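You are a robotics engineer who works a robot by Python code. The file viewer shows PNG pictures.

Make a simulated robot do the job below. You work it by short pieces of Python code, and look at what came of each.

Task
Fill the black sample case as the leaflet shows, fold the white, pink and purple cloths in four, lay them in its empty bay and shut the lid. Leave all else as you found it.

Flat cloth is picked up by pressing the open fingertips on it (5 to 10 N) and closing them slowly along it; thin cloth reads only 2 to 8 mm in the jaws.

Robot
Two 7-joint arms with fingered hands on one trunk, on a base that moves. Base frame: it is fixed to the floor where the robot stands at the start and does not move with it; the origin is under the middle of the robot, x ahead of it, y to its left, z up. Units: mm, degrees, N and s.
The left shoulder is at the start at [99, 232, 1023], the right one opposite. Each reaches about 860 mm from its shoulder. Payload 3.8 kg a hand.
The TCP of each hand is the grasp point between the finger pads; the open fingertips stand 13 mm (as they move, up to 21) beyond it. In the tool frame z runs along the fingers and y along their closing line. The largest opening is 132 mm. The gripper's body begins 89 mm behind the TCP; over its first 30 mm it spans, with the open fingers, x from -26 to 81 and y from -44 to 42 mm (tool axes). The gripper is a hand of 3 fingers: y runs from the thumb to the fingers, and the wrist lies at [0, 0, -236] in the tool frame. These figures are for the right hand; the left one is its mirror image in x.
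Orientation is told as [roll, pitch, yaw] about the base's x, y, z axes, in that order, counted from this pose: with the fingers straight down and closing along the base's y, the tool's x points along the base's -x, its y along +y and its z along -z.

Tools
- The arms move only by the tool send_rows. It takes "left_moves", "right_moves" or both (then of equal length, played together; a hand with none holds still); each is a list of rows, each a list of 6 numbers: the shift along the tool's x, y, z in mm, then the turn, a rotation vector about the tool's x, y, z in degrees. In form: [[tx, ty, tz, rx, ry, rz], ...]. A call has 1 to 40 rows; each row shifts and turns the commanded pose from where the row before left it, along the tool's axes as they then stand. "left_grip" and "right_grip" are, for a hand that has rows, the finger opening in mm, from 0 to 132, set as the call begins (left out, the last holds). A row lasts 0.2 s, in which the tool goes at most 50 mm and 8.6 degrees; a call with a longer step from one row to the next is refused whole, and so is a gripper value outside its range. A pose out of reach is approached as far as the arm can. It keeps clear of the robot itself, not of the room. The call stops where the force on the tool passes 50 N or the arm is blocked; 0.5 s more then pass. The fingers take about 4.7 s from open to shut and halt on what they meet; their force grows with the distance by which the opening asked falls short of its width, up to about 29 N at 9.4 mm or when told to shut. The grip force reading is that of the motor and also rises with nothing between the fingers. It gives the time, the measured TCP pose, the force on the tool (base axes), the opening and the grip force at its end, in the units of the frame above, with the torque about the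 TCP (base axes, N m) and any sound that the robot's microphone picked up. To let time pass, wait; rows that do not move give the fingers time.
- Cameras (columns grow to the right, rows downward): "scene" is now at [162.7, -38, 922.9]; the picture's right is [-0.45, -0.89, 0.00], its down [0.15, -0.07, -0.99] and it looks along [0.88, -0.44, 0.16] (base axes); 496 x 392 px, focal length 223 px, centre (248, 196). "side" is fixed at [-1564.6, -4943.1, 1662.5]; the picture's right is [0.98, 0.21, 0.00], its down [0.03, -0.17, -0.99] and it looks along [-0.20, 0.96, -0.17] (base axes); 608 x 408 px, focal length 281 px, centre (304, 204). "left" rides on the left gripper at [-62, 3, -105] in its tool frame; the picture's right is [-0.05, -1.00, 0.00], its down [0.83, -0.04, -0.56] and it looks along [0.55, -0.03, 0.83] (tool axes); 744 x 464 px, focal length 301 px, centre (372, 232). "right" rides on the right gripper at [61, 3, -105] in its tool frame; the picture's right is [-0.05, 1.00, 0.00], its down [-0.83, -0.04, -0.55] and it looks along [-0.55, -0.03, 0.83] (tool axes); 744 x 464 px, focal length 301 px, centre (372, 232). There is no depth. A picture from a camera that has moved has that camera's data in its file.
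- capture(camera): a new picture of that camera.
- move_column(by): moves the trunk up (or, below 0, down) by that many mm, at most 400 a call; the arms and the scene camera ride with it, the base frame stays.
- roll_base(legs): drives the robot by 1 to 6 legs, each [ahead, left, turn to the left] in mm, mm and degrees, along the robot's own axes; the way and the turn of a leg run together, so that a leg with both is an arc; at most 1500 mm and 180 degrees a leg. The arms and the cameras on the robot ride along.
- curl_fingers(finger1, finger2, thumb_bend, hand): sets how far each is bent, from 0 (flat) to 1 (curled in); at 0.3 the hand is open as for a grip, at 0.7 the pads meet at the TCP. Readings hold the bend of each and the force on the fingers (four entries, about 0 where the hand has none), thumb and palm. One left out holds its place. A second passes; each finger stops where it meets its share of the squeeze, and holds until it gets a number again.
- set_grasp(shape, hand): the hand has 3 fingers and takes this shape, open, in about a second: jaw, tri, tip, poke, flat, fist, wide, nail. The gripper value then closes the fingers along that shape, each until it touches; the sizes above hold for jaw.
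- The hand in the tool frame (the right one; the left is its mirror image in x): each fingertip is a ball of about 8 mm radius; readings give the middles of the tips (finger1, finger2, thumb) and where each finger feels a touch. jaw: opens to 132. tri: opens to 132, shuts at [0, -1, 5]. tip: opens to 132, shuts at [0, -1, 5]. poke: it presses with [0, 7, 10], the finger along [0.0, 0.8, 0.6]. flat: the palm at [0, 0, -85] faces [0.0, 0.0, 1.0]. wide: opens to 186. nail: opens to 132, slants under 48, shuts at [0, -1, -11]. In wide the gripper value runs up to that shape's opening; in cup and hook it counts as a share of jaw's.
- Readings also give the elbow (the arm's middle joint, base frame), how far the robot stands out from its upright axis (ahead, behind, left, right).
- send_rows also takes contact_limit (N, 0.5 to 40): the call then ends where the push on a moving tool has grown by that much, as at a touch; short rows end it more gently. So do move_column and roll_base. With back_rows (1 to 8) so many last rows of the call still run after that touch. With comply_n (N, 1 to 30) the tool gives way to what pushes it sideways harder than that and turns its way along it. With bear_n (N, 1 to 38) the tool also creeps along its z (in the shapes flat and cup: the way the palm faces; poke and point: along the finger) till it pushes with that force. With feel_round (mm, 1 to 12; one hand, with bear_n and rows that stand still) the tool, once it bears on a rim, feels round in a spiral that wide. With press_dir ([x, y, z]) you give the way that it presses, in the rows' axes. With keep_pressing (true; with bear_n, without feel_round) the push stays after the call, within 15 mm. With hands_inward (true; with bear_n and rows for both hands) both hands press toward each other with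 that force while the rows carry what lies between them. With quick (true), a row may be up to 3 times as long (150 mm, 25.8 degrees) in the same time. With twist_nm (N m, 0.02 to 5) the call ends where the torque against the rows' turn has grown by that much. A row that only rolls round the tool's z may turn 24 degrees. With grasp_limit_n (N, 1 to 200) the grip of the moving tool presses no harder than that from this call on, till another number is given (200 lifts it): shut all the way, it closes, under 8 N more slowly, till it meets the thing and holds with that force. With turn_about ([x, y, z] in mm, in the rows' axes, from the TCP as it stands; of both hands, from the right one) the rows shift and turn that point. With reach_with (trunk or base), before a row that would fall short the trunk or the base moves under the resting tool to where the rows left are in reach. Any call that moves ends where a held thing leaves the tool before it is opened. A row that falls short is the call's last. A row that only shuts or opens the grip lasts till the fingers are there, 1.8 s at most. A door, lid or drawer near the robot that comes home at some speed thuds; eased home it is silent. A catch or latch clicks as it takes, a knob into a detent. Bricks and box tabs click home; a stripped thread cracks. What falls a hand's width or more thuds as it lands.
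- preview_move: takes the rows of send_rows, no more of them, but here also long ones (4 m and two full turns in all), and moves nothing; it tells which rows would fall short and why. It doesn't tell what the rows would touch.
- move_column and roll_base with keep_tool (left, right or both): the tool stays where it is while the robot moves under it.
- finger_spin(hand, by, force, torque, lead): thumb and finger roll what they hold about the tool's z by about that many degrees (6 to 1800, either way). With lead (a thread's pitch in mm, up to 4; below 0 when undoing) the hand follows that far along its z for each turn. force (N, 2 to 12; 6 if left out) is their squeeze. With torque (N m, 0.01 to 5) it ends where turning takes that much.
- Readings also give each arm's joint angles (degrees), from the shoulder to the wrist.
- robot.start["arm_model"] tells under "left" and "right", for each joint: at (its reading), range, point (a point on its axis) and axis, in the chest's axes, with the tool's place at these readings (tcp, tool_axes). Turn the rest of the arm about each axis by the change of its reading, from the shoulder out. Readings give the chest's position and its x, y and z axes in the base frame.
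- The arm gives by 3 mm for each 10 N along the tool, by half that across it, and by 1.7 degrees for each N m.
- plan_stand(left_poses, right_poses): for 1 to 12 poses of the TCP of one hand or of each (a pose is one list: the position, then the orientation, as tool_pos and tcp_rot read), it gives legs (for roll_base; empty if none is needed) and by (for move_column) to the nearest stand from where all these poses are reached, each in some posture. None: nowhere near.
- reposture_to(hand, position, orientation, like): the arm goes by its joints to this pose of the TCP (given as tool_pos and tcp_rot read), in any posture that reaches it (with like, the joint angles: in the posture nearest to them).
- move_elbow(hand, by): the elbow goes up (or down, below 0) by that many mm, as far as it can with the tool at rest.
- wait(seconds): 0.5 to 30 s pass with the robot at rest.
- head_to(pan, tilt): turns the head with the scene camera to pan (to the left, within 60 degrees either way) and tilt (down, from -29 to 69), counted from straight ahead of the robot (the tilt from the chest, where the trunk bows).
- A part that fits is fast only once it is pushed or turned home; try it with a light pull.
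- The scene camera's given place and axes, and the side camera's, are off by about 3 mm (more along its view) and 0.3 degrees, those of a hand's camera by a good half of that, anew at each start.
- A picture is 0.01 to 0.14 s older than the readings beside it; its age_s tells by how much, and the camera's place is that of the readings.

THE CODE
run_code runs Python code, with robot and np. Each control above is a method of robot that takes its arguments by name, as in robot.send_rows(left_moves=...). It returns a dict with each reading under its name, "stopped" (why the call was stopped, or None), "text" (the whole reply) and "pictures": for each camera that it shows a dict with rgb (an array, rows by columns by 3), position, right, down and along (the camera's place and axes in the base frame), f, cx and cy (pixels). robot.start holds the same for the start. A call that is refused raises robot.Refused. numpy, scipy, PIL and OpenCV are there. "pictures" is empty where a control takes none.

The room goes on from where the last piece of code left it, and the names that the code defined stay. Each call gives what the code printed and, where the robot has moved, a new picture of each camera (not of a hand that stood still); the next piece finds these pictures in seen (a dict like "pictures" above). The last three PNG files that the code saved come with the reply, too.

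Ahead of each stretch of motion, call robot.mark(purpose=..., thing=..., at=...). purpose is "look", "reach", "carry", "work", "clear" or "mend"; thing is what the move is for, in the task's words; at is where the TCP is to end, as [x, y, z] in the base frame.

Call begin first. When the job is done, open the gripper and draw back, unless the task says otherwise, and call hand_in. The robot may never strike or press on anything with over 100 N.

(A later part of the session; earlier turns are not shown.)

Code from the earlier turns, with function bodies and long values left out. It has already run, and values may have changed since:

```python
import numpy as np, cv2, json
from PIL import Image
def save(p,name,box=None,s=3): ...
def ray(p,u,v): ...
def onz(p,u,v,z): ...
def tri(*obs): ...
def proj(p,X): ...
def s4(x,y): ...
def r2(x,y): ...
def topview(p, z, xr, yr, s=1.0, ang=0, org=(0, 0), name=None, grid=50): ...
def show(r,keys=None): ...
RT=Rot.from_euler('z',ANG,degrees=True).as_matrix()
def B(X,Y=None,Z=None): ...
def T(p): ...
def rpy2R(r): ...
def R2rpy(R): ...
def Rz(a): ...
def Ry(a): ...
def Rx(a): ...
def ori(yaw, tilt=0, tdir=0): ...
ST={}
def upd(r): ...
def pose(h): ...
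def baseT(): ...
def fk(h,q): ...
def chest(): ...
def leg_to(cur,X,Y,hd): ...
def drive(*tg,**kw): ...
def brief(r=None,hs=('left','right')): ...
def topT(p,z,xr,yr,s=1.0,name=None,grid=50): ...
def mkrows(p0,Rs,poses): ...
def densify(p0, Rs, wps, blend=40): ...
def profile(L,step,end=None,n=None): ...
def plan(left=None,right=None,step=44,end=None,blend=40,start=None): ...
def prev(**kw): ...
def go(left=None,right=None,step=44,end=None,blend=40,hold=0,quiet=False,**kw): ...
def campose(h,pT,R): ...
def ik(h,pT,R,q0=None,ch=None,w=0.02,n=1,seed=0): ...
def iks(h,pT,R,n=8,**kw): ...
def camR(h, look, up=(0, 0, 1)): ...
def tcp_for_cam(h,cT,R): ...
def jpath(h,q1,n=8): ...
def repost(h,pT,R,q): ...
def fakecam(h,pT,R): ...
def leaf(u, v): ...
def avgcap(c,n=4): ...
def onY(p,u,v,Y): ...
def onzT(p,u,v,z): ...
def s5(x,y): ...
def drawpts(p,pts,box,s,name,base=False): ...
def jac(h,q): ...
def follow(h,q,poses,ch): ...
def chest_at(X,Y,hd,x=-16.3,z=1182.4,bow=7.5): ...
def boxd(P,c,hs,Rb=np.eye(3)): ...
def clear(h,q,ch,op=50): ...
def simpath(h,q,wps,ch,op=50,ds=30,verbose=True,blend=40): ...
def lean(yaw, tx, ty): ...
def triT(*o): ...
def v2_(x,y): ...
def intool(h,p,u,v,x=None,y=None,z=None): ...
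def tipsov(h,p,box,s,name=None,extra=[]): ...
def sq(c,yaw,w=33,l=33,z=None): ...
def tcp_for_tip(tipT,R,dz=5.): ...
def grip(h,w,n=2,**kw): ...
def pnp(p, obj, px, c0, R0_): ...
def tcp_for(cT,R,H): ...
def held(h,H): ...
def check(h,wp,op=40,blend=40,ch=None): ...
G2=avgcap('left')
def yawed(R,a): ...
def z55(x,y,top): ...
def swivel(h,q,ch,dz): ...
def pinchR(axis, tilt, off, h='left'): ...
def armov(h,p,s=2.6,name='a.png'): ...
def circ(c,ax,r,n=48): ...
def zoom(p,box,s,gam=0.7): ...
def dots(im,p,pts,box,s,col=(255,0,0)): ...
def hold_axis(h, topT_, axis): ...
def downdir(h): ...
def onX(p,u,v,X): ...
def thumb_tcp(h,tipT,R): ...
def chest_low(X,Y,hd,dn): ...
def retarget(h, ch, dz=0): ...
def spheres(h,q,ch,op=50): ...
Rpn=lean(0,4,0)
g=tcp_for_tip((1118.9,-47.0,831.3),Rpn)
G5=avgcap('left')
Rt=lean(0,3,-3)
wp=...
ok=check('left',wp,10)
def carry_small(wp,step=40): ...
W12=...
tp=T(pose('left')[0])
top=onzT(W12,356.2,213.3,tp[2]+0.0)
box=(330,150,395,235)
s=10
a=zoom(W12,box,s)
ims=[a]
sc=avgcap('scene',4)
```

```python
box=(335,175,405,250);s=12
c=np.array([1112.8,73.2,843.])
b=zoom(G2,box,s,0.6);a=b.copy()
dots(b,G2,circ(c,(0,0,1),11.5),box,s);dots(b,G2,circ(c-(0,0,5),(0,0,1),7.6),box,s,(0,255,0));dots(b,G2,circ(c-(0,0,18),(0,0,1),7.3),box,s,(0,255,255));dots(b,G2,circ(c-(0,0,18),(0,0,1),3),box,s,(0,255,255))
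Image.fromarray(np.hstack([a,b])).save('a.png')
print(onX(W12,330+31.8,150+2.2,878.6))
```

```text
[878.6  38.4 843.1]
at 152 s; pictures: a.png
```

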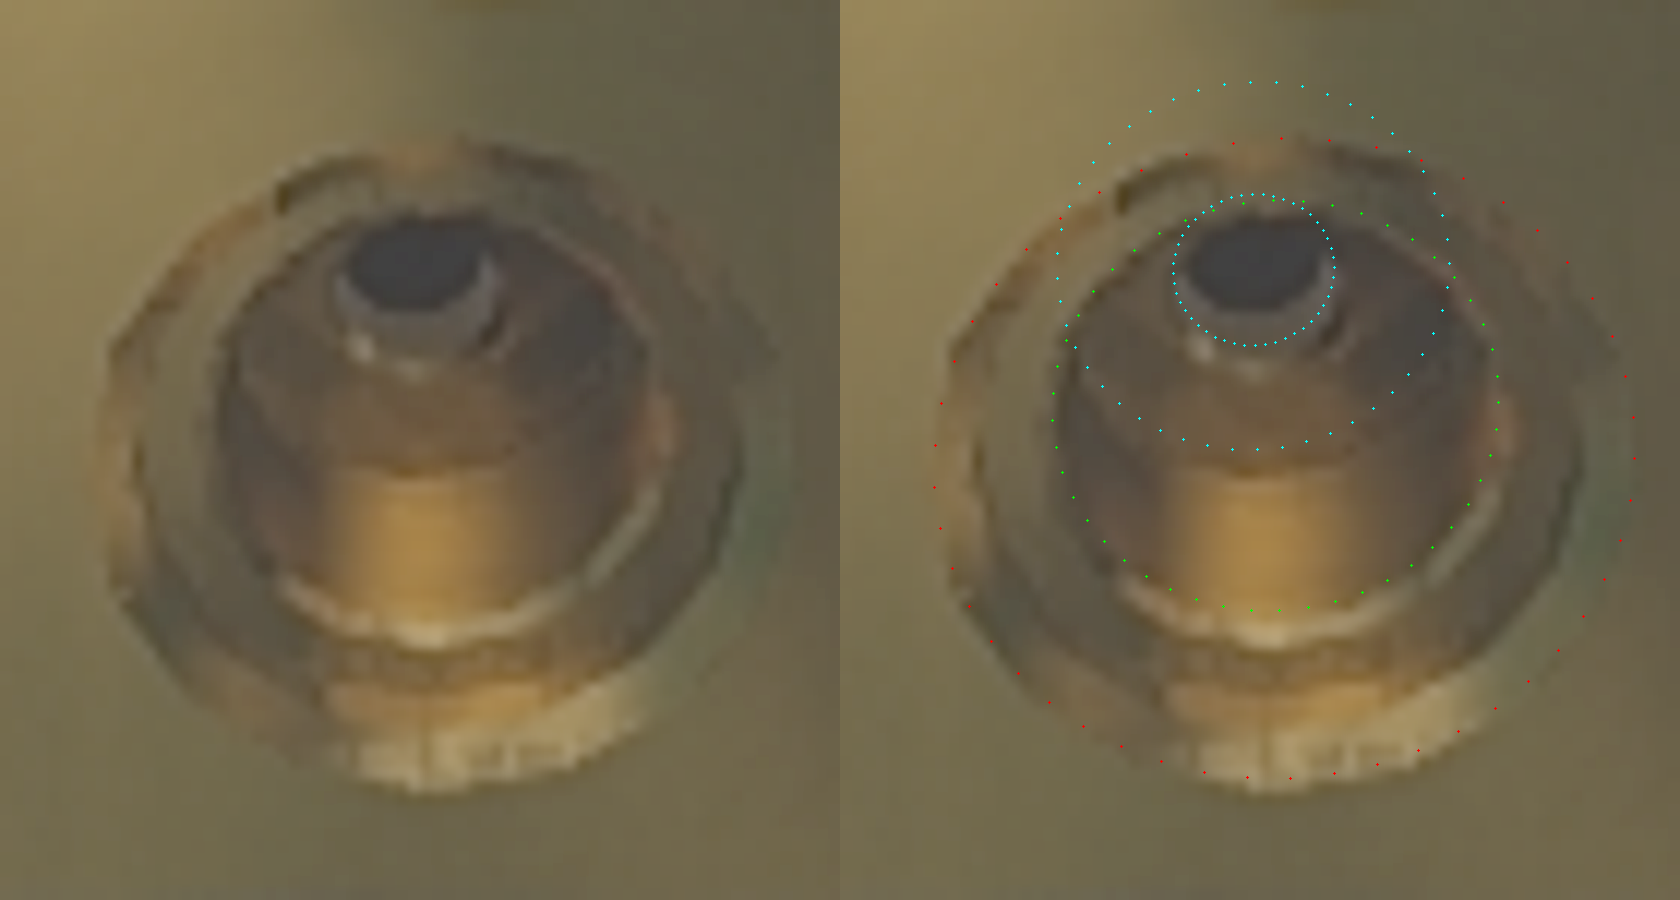

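```python
HP=hold_axis('left',top,(0.02,0.06,1));Rq=RT@HP[1].T
robot.mark(purpose="work",thing="second pin",at=list(B(tcp_for((878.6,38.9,876),Rq,HP))))
r=go(left=[(tcp_for((878.6,38.9,895),Rq,HP),Rq,3),(tcp_for((878.6,38.9,872),Rq,HP),None)],step=4,end=2,contact_limit=4,quiet=True)
print(r['stopped'] is not None,held('left',HP),T(ST['left_ft_force']),ST['left_finger forces'])
W13=avgcap('left');Image.fromarray(zoom(W13,(300,120,440,260),6)).save('a.png')
```

```text
True (array([878.2,  39.3, 884.3]), array([-0.1,  0.1,  0. ])) [ 0.5 -0.2 -0.3] [8.0, 2.9, 0.1, 0.1, 7.0, 0.0]
at 155 s; pictures: scene, left, side, a.png
```

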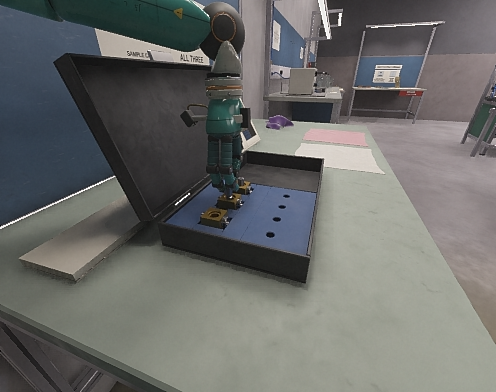

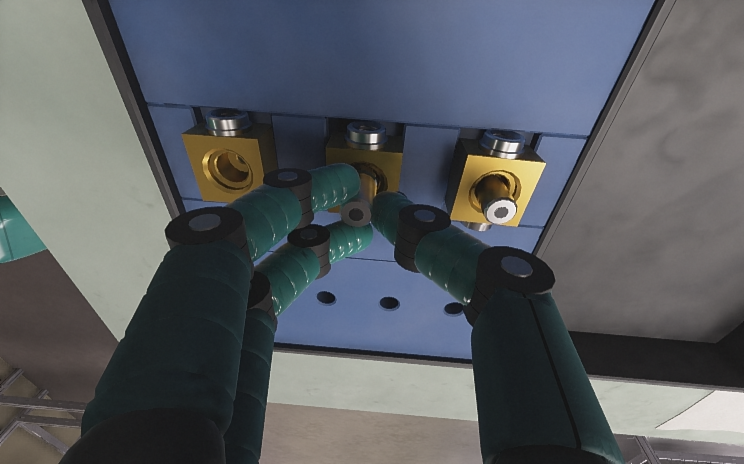

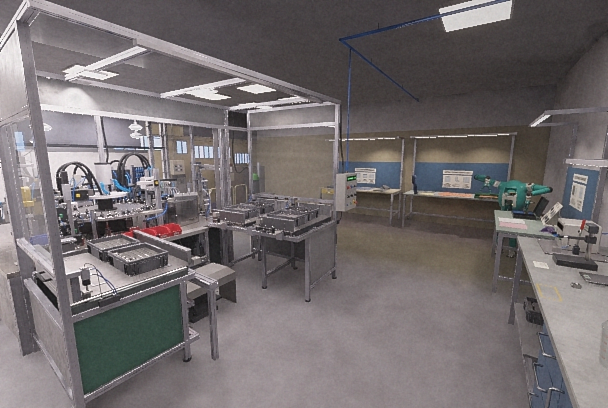

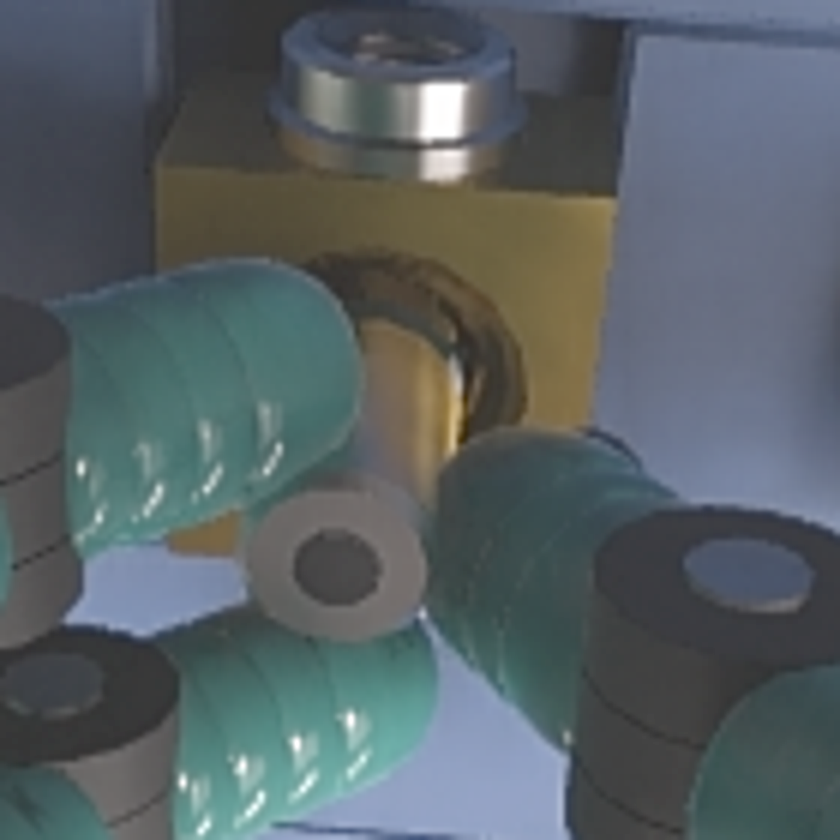

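```python
cs=[onzT(W13,300+x/6,120+y/6,860.5) for x,y in[(160,165),(614,198),(168,551)]];print(np.array(cs));c=(cs[1]+cs[2])/2;print(c)
box=(335,150,400,235);s=10
a=zoom(W13,box,s,0.55);b=a.copy();top=onzT(W13,356.2,214.4,884.8);print(top)
dots(b,W13,circ(c,(0,0,1),11.6),box,s);dots(b,W13,circ(c-(0,0,5),(0,0,1),7.3),box,s,(0,255,0))
d=a.copy()
for L in(24.5,30.5):dots(d,W13,circ(top-(0,0,L),(0,0,1),7),box,s,(0,255,255))
Image.fromarray(np.hstack([a,b,d])).save('a.png')
```

```text
[[895.   55.  860.5]
 [895.1  22.2 860.5]
 [862.1  55.4 860.5]]
[878.6  38.8 860.5]
[877.7  39.2 884.8]
at 155 s; pictures: a.png
```

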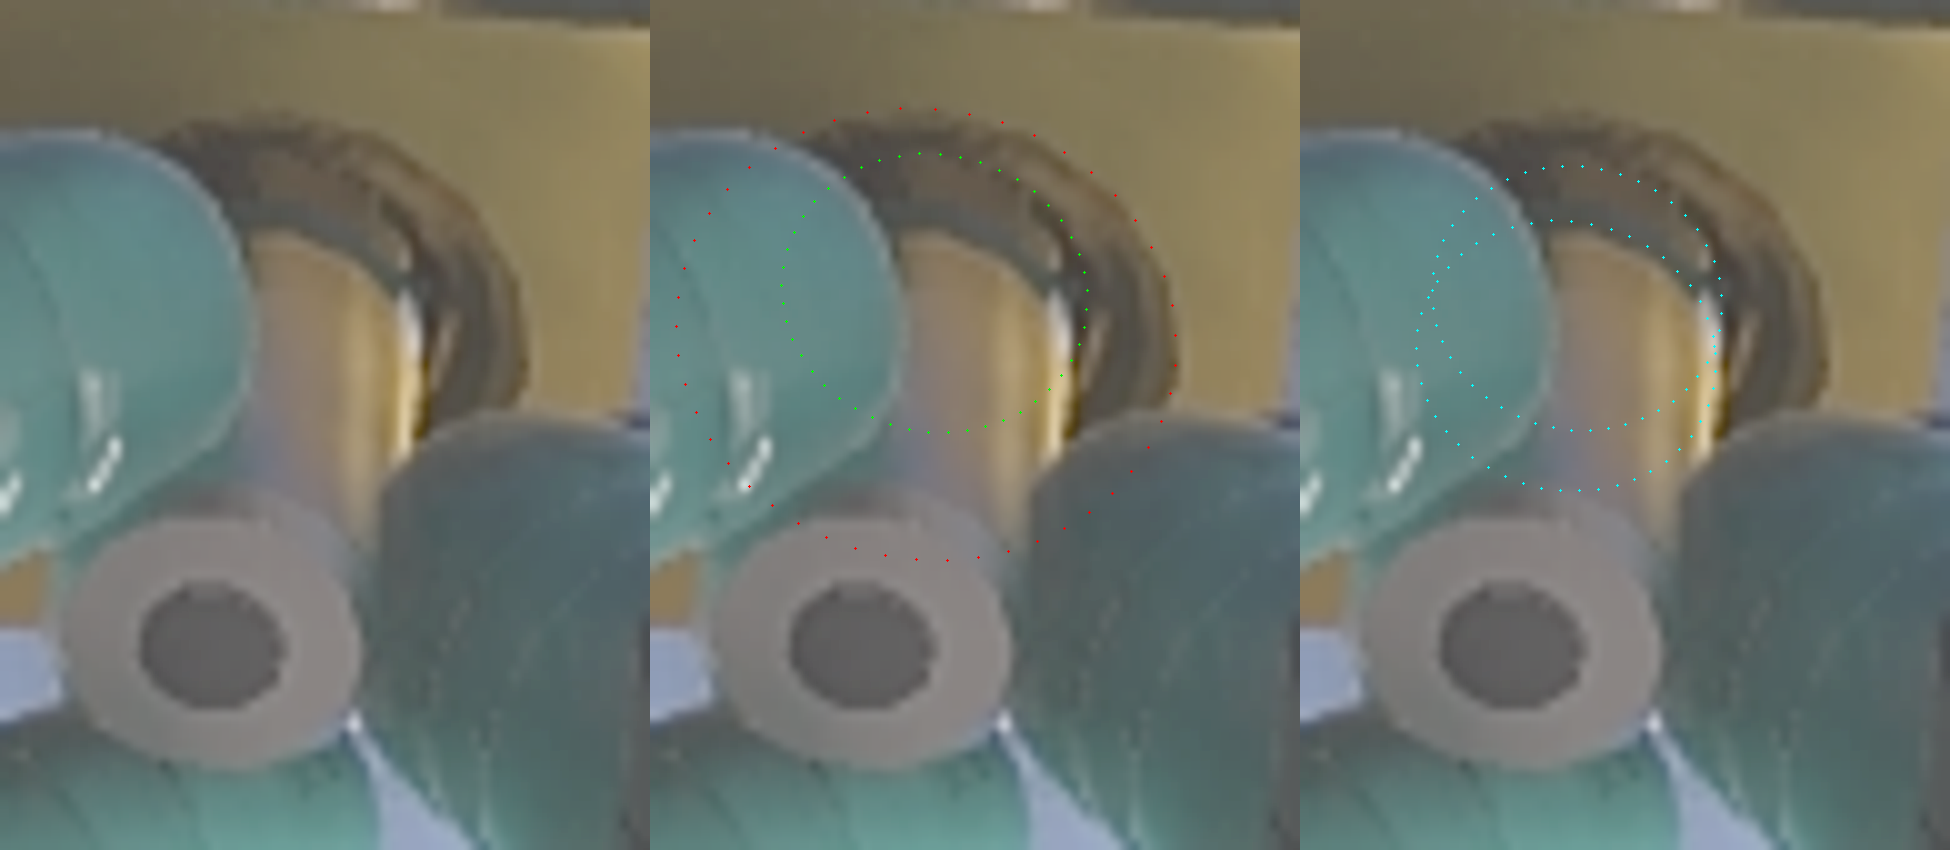

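```python
def rel(h,steps,**kw):
    R=pose(h)[1];rows=[[float(x) for x in R.T@B(s_)]+[0.,0.,0.] for s_ in steps]
    return upd(robot.send_rows(**{h+'_moves':rows},**kw))
r=rel('left',[(0.3,-0.25,0.8),(0.3,-0.25,0),(0,0,-1)]+[(0,0,-1.8)]*7,contact_limit=4)
print(r['stopped'] is not None,held('left',HP),T(ST['left_ft_force']),ST['left_finger forces'])
W13=avgcap('left');Image.fromarray(zoom(W13,box,8,0.55)).save('a.png')
```

```text
True (array([878.5,  38.3, 884.2]), array([-0.1,  0.1,  0. ])) [-0.5 -0.2  1.5] [8.6, 3.1, 0.0, 0.1, 7.7, 0.0]
at 157 s; pictures: scene, side, a.png
```

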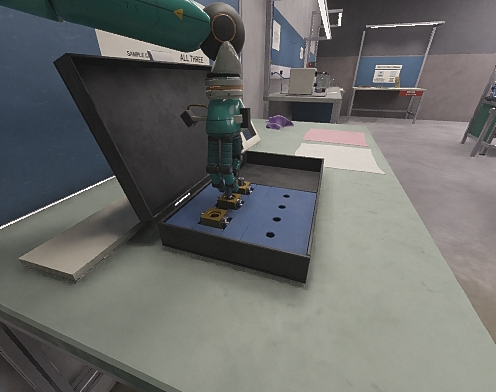

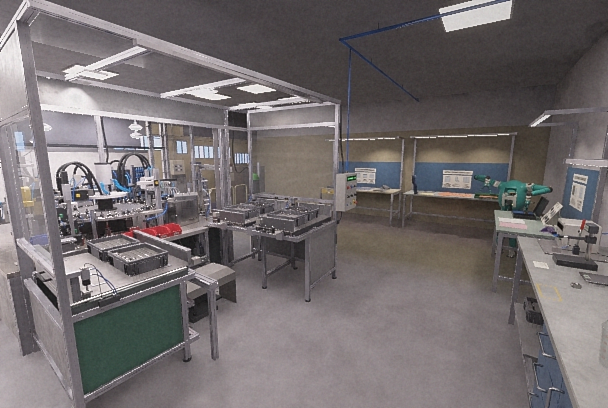

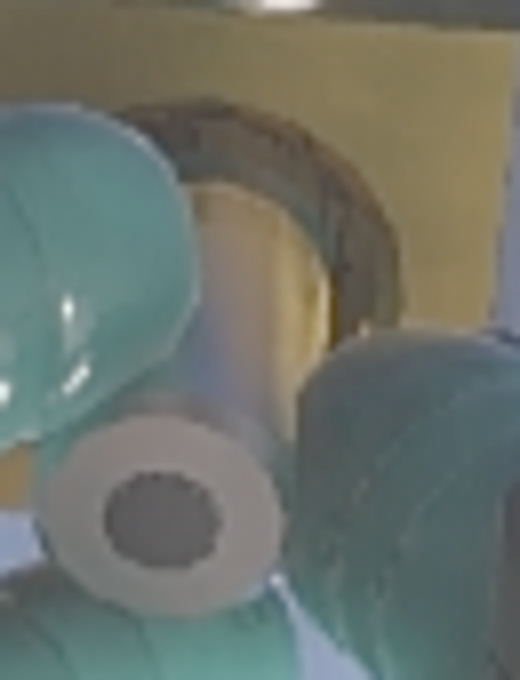

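```python
sc=avgcap('scene',6);Image.fromarray(zoom(sc,(212,180,248,215),24,0.6)).save('a.png')
a=zoom(W13,box,10,0.55);b=a.copy();top=onzT(W13,335+163/8,150+519/8,884.8);print(top)
dots(b,W13,circ(c,(0,0,1),11.6),box,10);dots(b,W13,circ(c-(0,0,5.5),(0,0,1),7.3),box,10,(0,255,0))
d=a.copy()
for L in(23.5,30):dots(d,W13,circ(top-(0,0,L),(0,0,1),7),box,10,(0,255,255))
Image.fromarray(np.hstack([a,b,d])).save('b.png')
```

```text
[878.   38.3 884.8]
at 157 s; pictures: a.png, b.png
```

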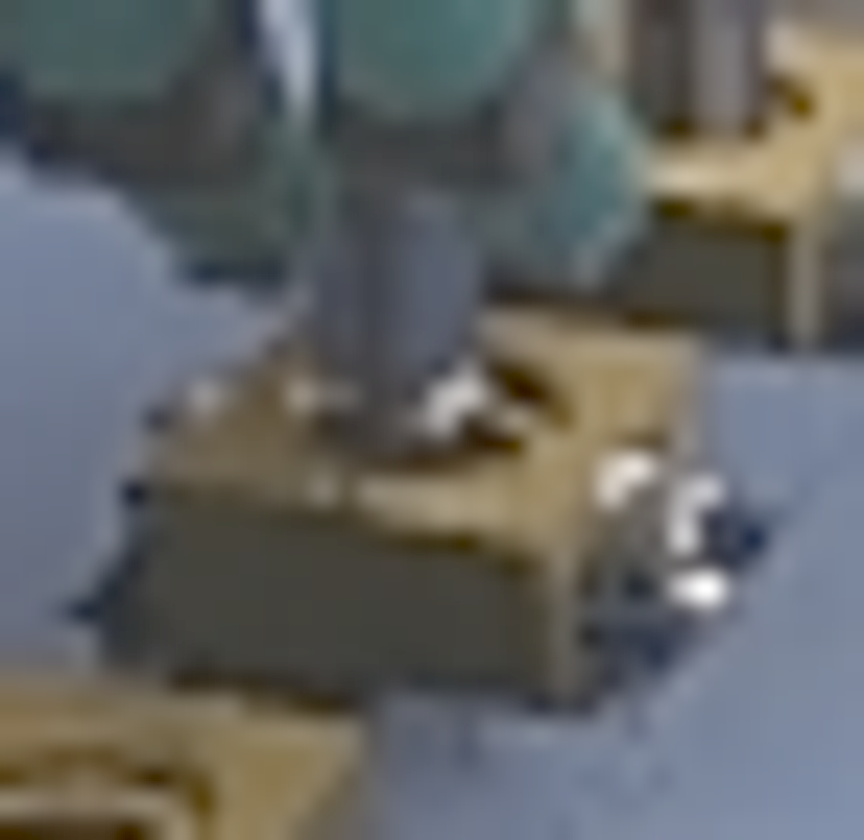

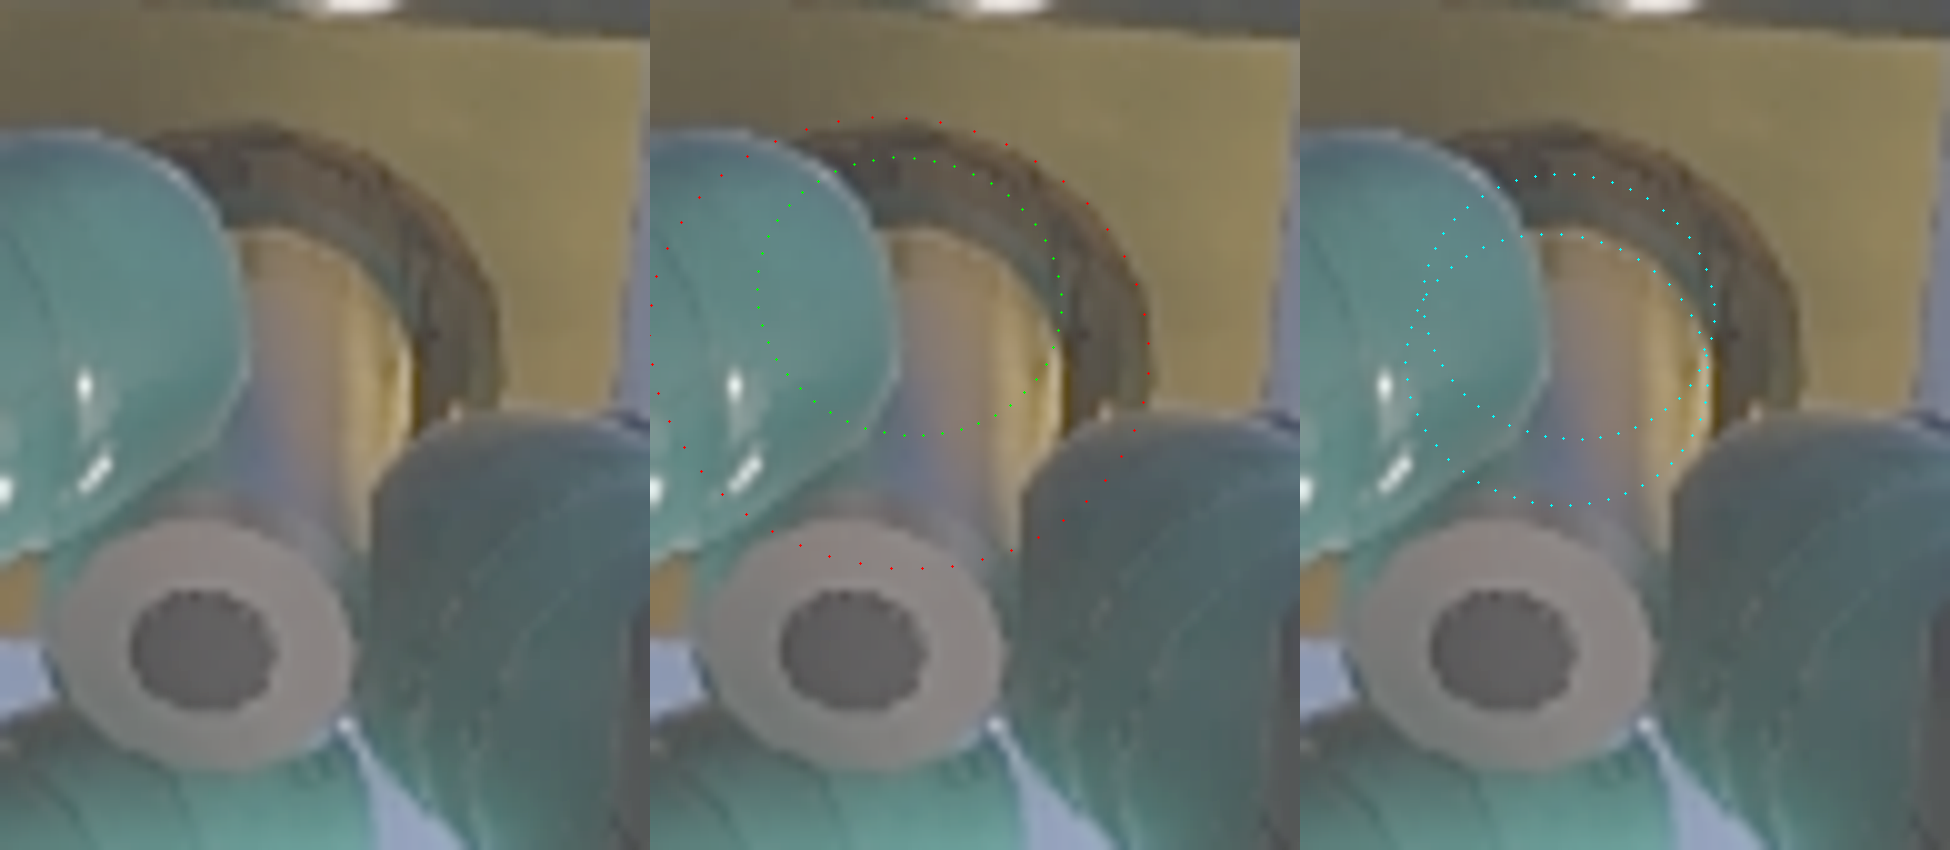

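```python
HP=hold_axis('left',(878.5,38.3,885.5),(-1.9,-0.1,28.5));Rq=RT@HP[1].T
r=go(left=[(tcp_for((878.6,38.75,888),Rq,HP),Rq,0.5),(tcp_for((878.6,38.75,873),Rq,HP),None)],step=3,end=2,contact_limit=4,quiet=True)
print(r['stopped'] is not None,held('left',HP),T(ST['left_ft_force']),ST['left_finger forces'])
W13=avgcap('left');sc=avgcap('scene',6);Image.fromarray(np.hstack([zoom(sc,(212,180,248,214),20,0.6),zoom(W13,box,8,0.55)])).save('a.png')
```

```text
True (array([878.9,  38.7, 885.8]), array([-0. , -0.2,  0. ])) [0.4 0.3 0.8] [8.9, 3.2, 0.0, 0.0, 7.6, 0.0]
at 159 s; pictures: scene, left, side, a.png
```

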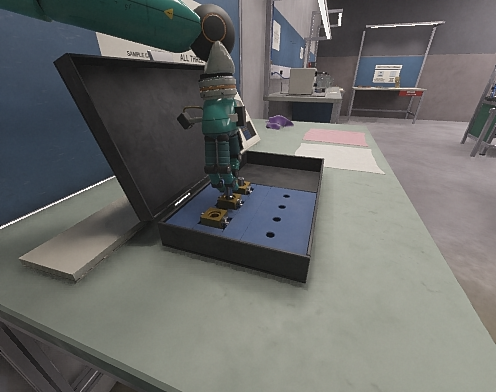

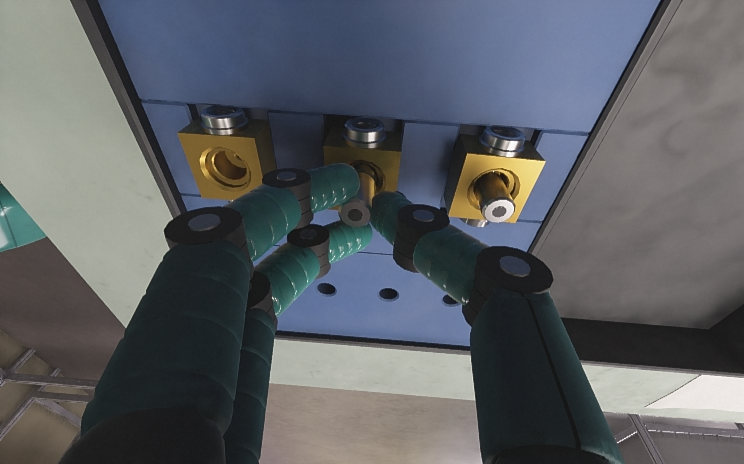

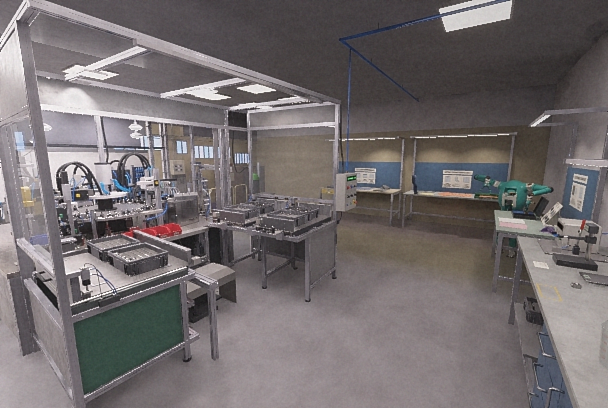

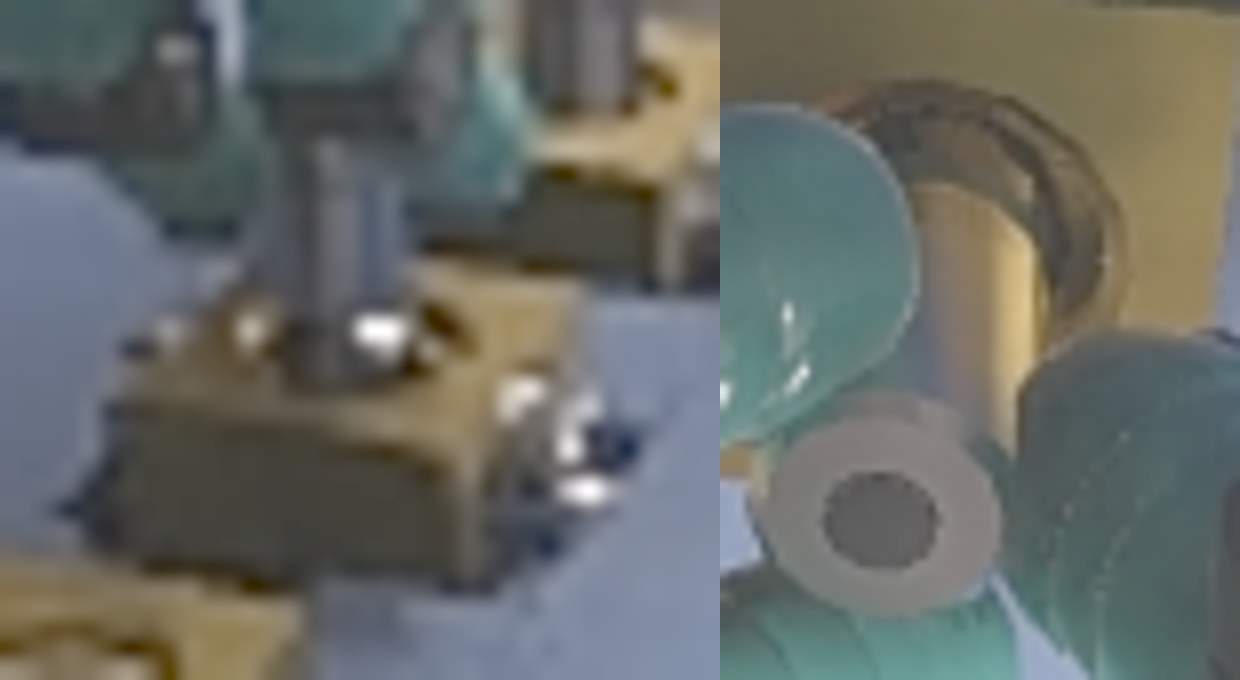

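```python
W13=avgcap('left',10)
im=topT(W13,856,(868,894),(24,52),36,None,0)
im=np.array(Image.fromarray(im).point(lambda v:255*(min(v,160)/160)**0.7));b=im.copy()
def tv(X,Y):return (int((52-Y)*36),int((894-X)*36))
for X in range(868,895,2):cv2.putText(b,str(X),tv(X,52),0,0.45,(255,0,0),1)
for Y in range(24,52,2):cv2.putText(b,str(Y),tv(893.5,Y),0,0.45,(255,0,0),1)
cv2.circle(b,tv(878.6,38.8),int(7.3*36),(0,255,0),1)
Image.fromarray(np.hstack([im[:,200:],b[:,200:]])).save('a.png')
print([onzT(W13,u,v,860.5) for u,v in[(324,144.5),(401.5,150.5)]])
```

```text
[array([896. ,  54.9, 860.5]), array([895.9,  21.8, 860.5])]
at 159 s; pictures: a.png
```

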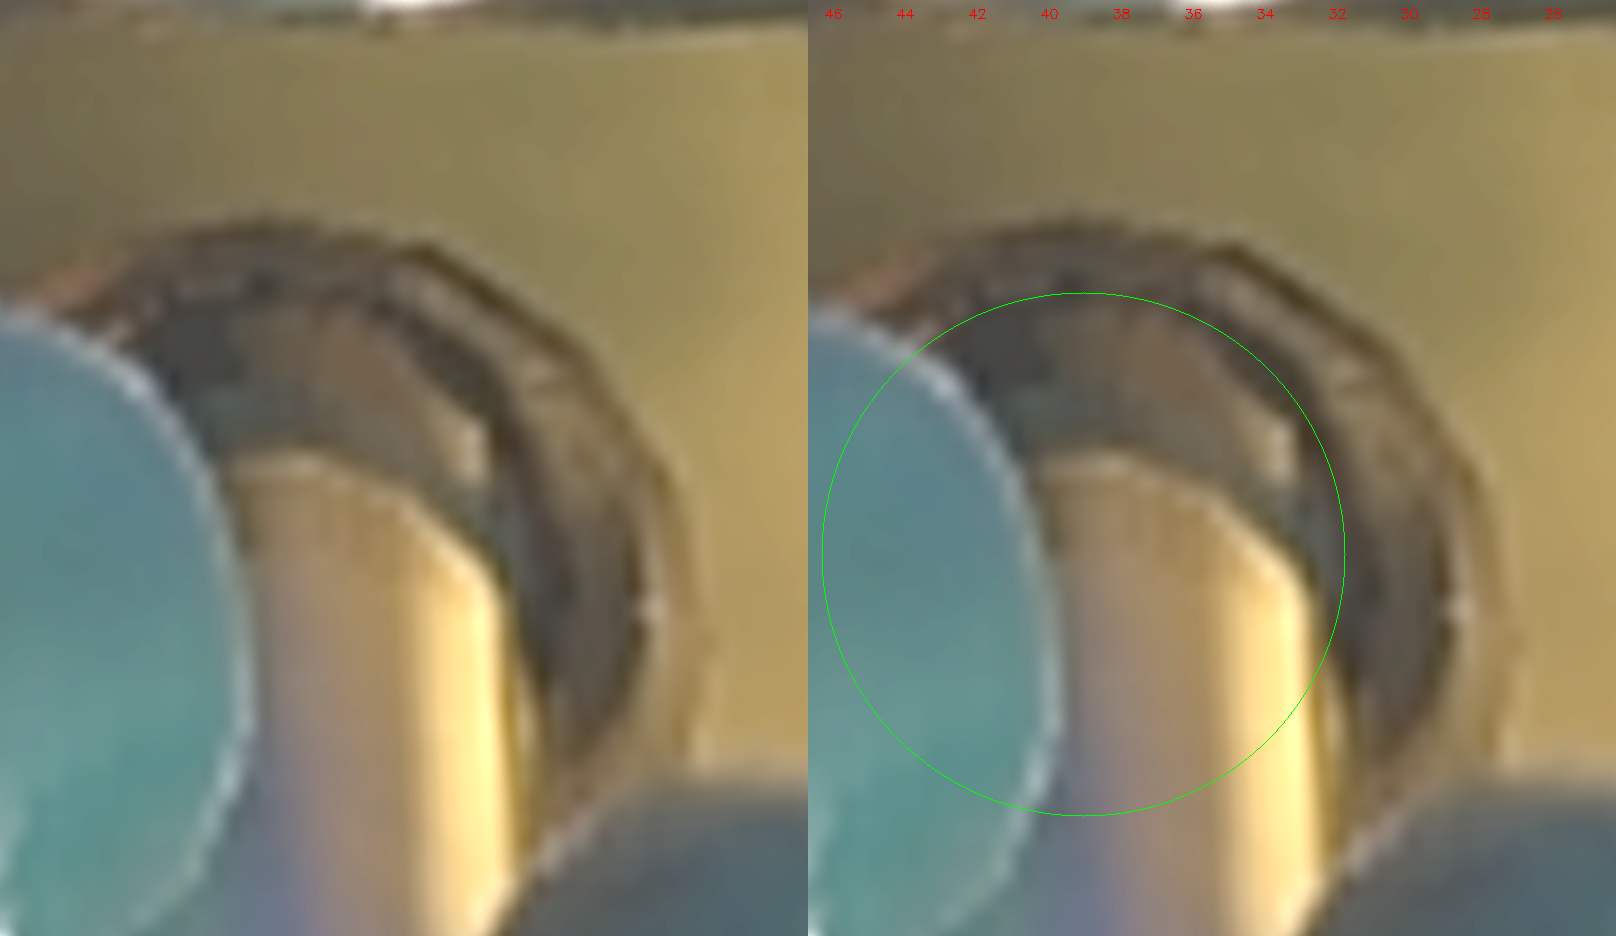

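```python
r=rel('left',[(-0.2,-0.1,0)]*7+[(0,0,0)]*8,bear_n=3,press_dir=downdir('left'))
print(r['stopped'],held('left',HP),T(ST['left_ft_force']),ST['left_finger forces'],r.get('left_mean force'))
W13=avgcap('left');sc=avgcap('scene',6);Image.fromarray(np.hstack([zoom(sc,(212,180,248,214),20,0.6),zoom(W13,box,8,0.55)])).save('a.png')
```

```text
None (array([878.1,  38.7, 885.6]), array([ 0.1, -0.2,  0. ])) [ 1.1 -0.   2.7] [9.3, 3.5, 0.1, 0.1, 7.7, 0.0] [1.04, -0.1, 2.85]
at 163 s; pictures: scene, side, a.png
```

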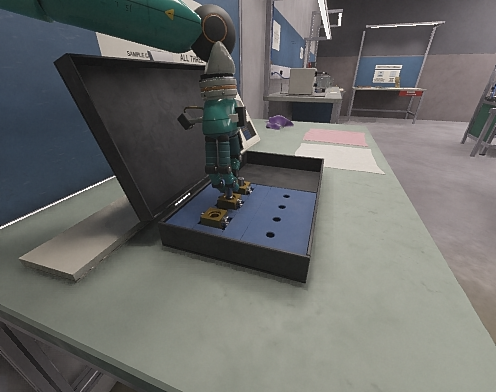

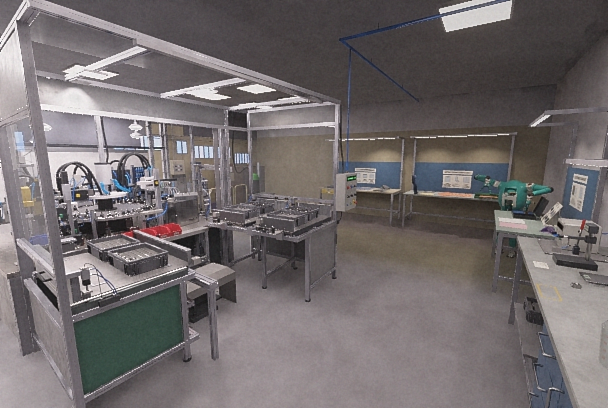

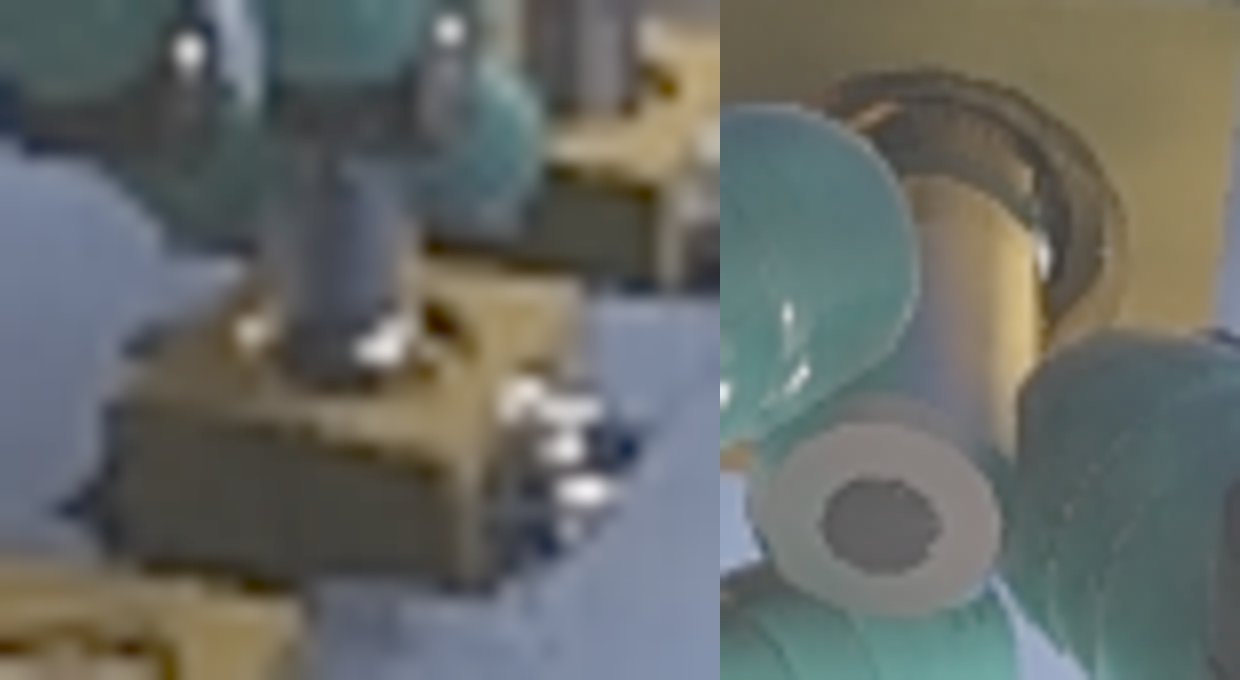

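```python
r=rel('left',[(0,0,2.2),(-0.6,-0.3,0),(-0.1,-0.05,-0.5)]+[(0,0,-1.6)]*8,contact_limit=4)
print(r['stopped'] is not None,held('left',HP),T(ST['left_ft_force']),ST['left_finger forces'])
W13=avgcap('left');sc=avgcap('scene',6);Image.fromarray(np.hstack([zoom(sc,(212,180,248,214),20,0.6),zoom(W13,box,8,0.55)])).save('a.png')
```

```text
True (array([877.4,  37.4, 885.6]), array([-0. , -0.2,  0. ])) [ 0.2 -0.   0.7] [8.7, 3.2, 0.1, 0.1, 7.8, 0.0]
at 164 s; pictures: scene, side, a.png
```

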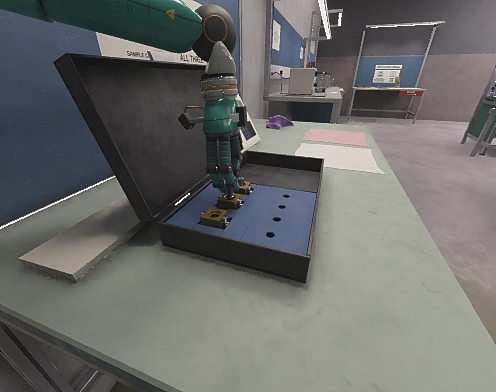

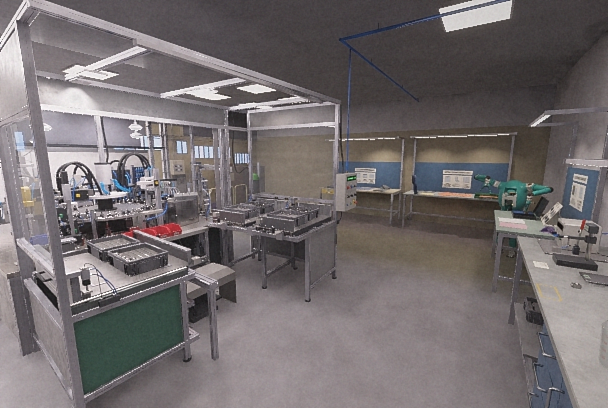

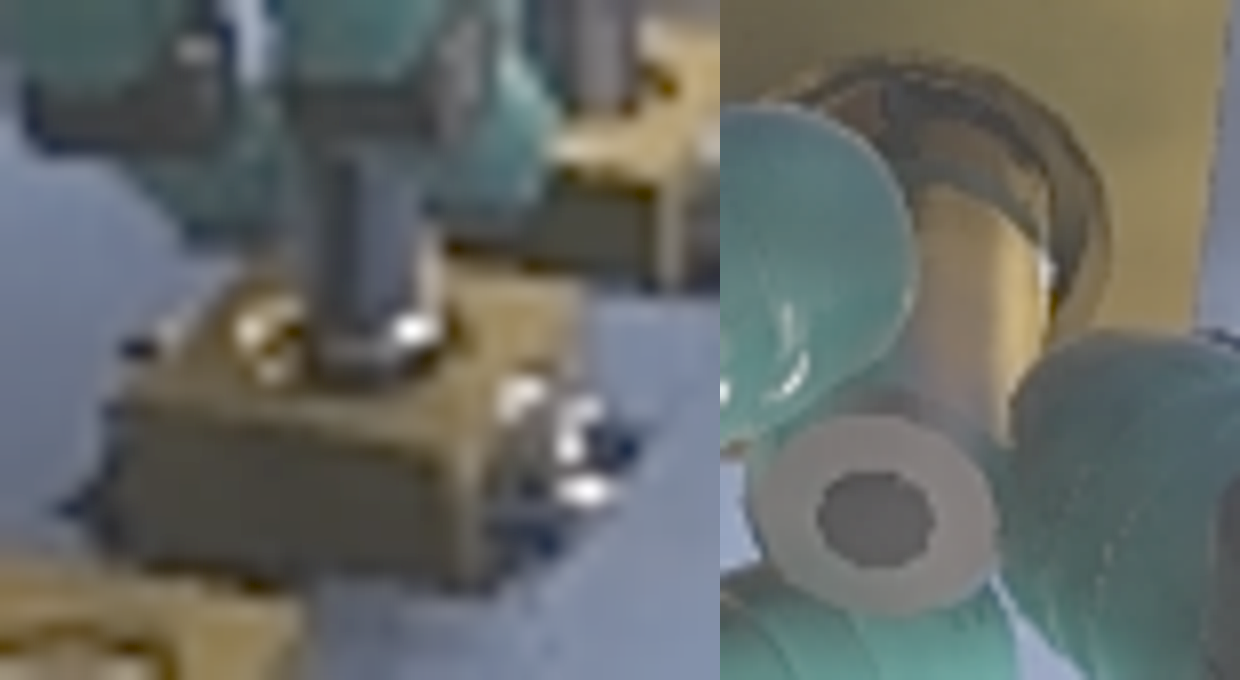

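```python
r=rel('left',[(0.2,0.12,-0.3)]+[(0.2,0.12,0)]*6)
print(held('left',HP),T(ST['left_ft_force']))
W13=avgcap('left');sc=avgcap('scene',6);Image.fromarray(np.hstack([zoom(sc,(212,180,248,214),20,0.6),zoom(W13,box,8,0.55)])).save('a.png')
```

```text
(array([879. ,  38.2, 885. ]), array([-0. , -0.1,  0. ])) [-0.4  0.   2.2]
at 166 s; pictures: scene, side, a.png
```

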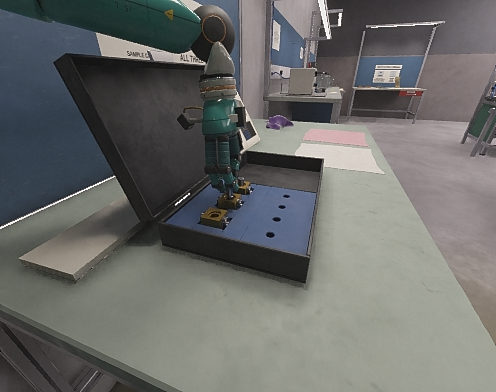

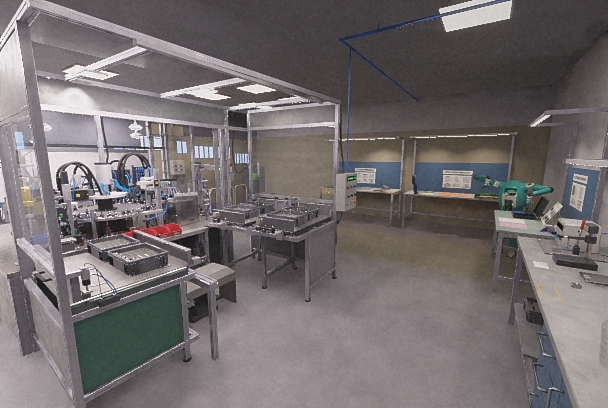

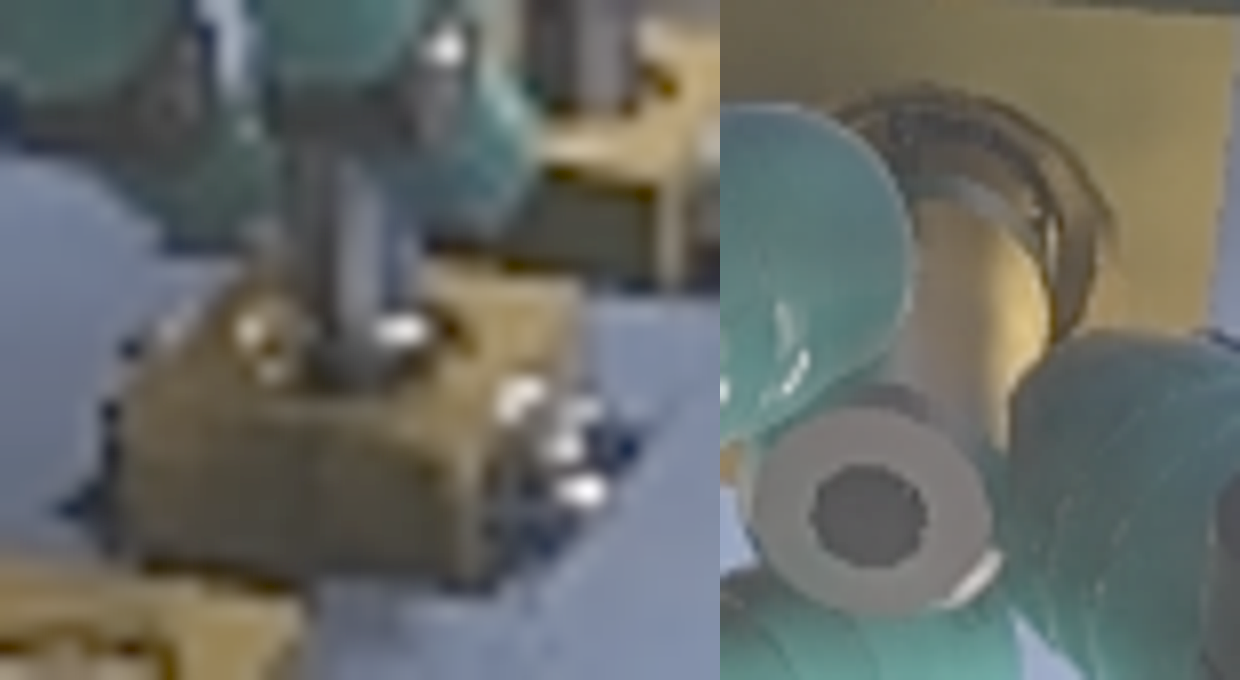

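```python
def mag(p,z,c,s=26,r=13,circles=(7.3,8.2,11.5)):
    im=topT(p,z,(c[0]-r,c[0]+r),(c[1]-r,c[1]+r),s,None,0)
    im=np.array(Image.fromarray(im).point(lambda v:255*(min(v,200)/200)**0.7));b=im.copy()
    for rr in circles:
        for t in np.linspace(0,2*np.pi,60):cv2.circle(b,(int(s*(r+rr*np.cos(t))),int(s*(r+rr*np.sin(t)))),1,(0,255,0),-1)
    return np.hstack([im,b])
top=onzT(W13,353.5,214.4,885.5);print(top);a=mag(W13,856,(878.8,38.7),circles=(6.7,))
HP=hold_axis('left',top,top-np.array([877.6,38.0,857]));Rq=RT@HP[1].T;print(R2rpy(RT.T@Rq))
r=go(left=[(T(pose('left')[0])+(0,0,2.5),None,0.5),(tcp_for((878.8,38.7,888),Rq,HP),Rq)],step=6,end=3,quiet=True)
print(held('left',HP),T(ST['left_ft_force']),ST['left_finger forces'])
W14=avgcap('left',8);sc=avgcap('scene',6);b=mag(W14,858.5,(878.8,38.7),circles=(6.7,))
Image.fromarray(np.vstack([a,b])).save('a.png');Image.fromarray(zoom(sc,(212,180,248,214),20,0.6)).save('b.png')
```

```text
[879.5  39.  885.5]
[5.1 2.4 0.5]
(array([879.3,  38.9, 887.6]), array([-0.3,  0.2,  0.1])) [ 0.1 -0.1 -0.3] [7.8, 2.8, 0.1, 0.0, 5.6, 0.0]
at 168 s; pictures: scene, left, side, a.png, b.png
```

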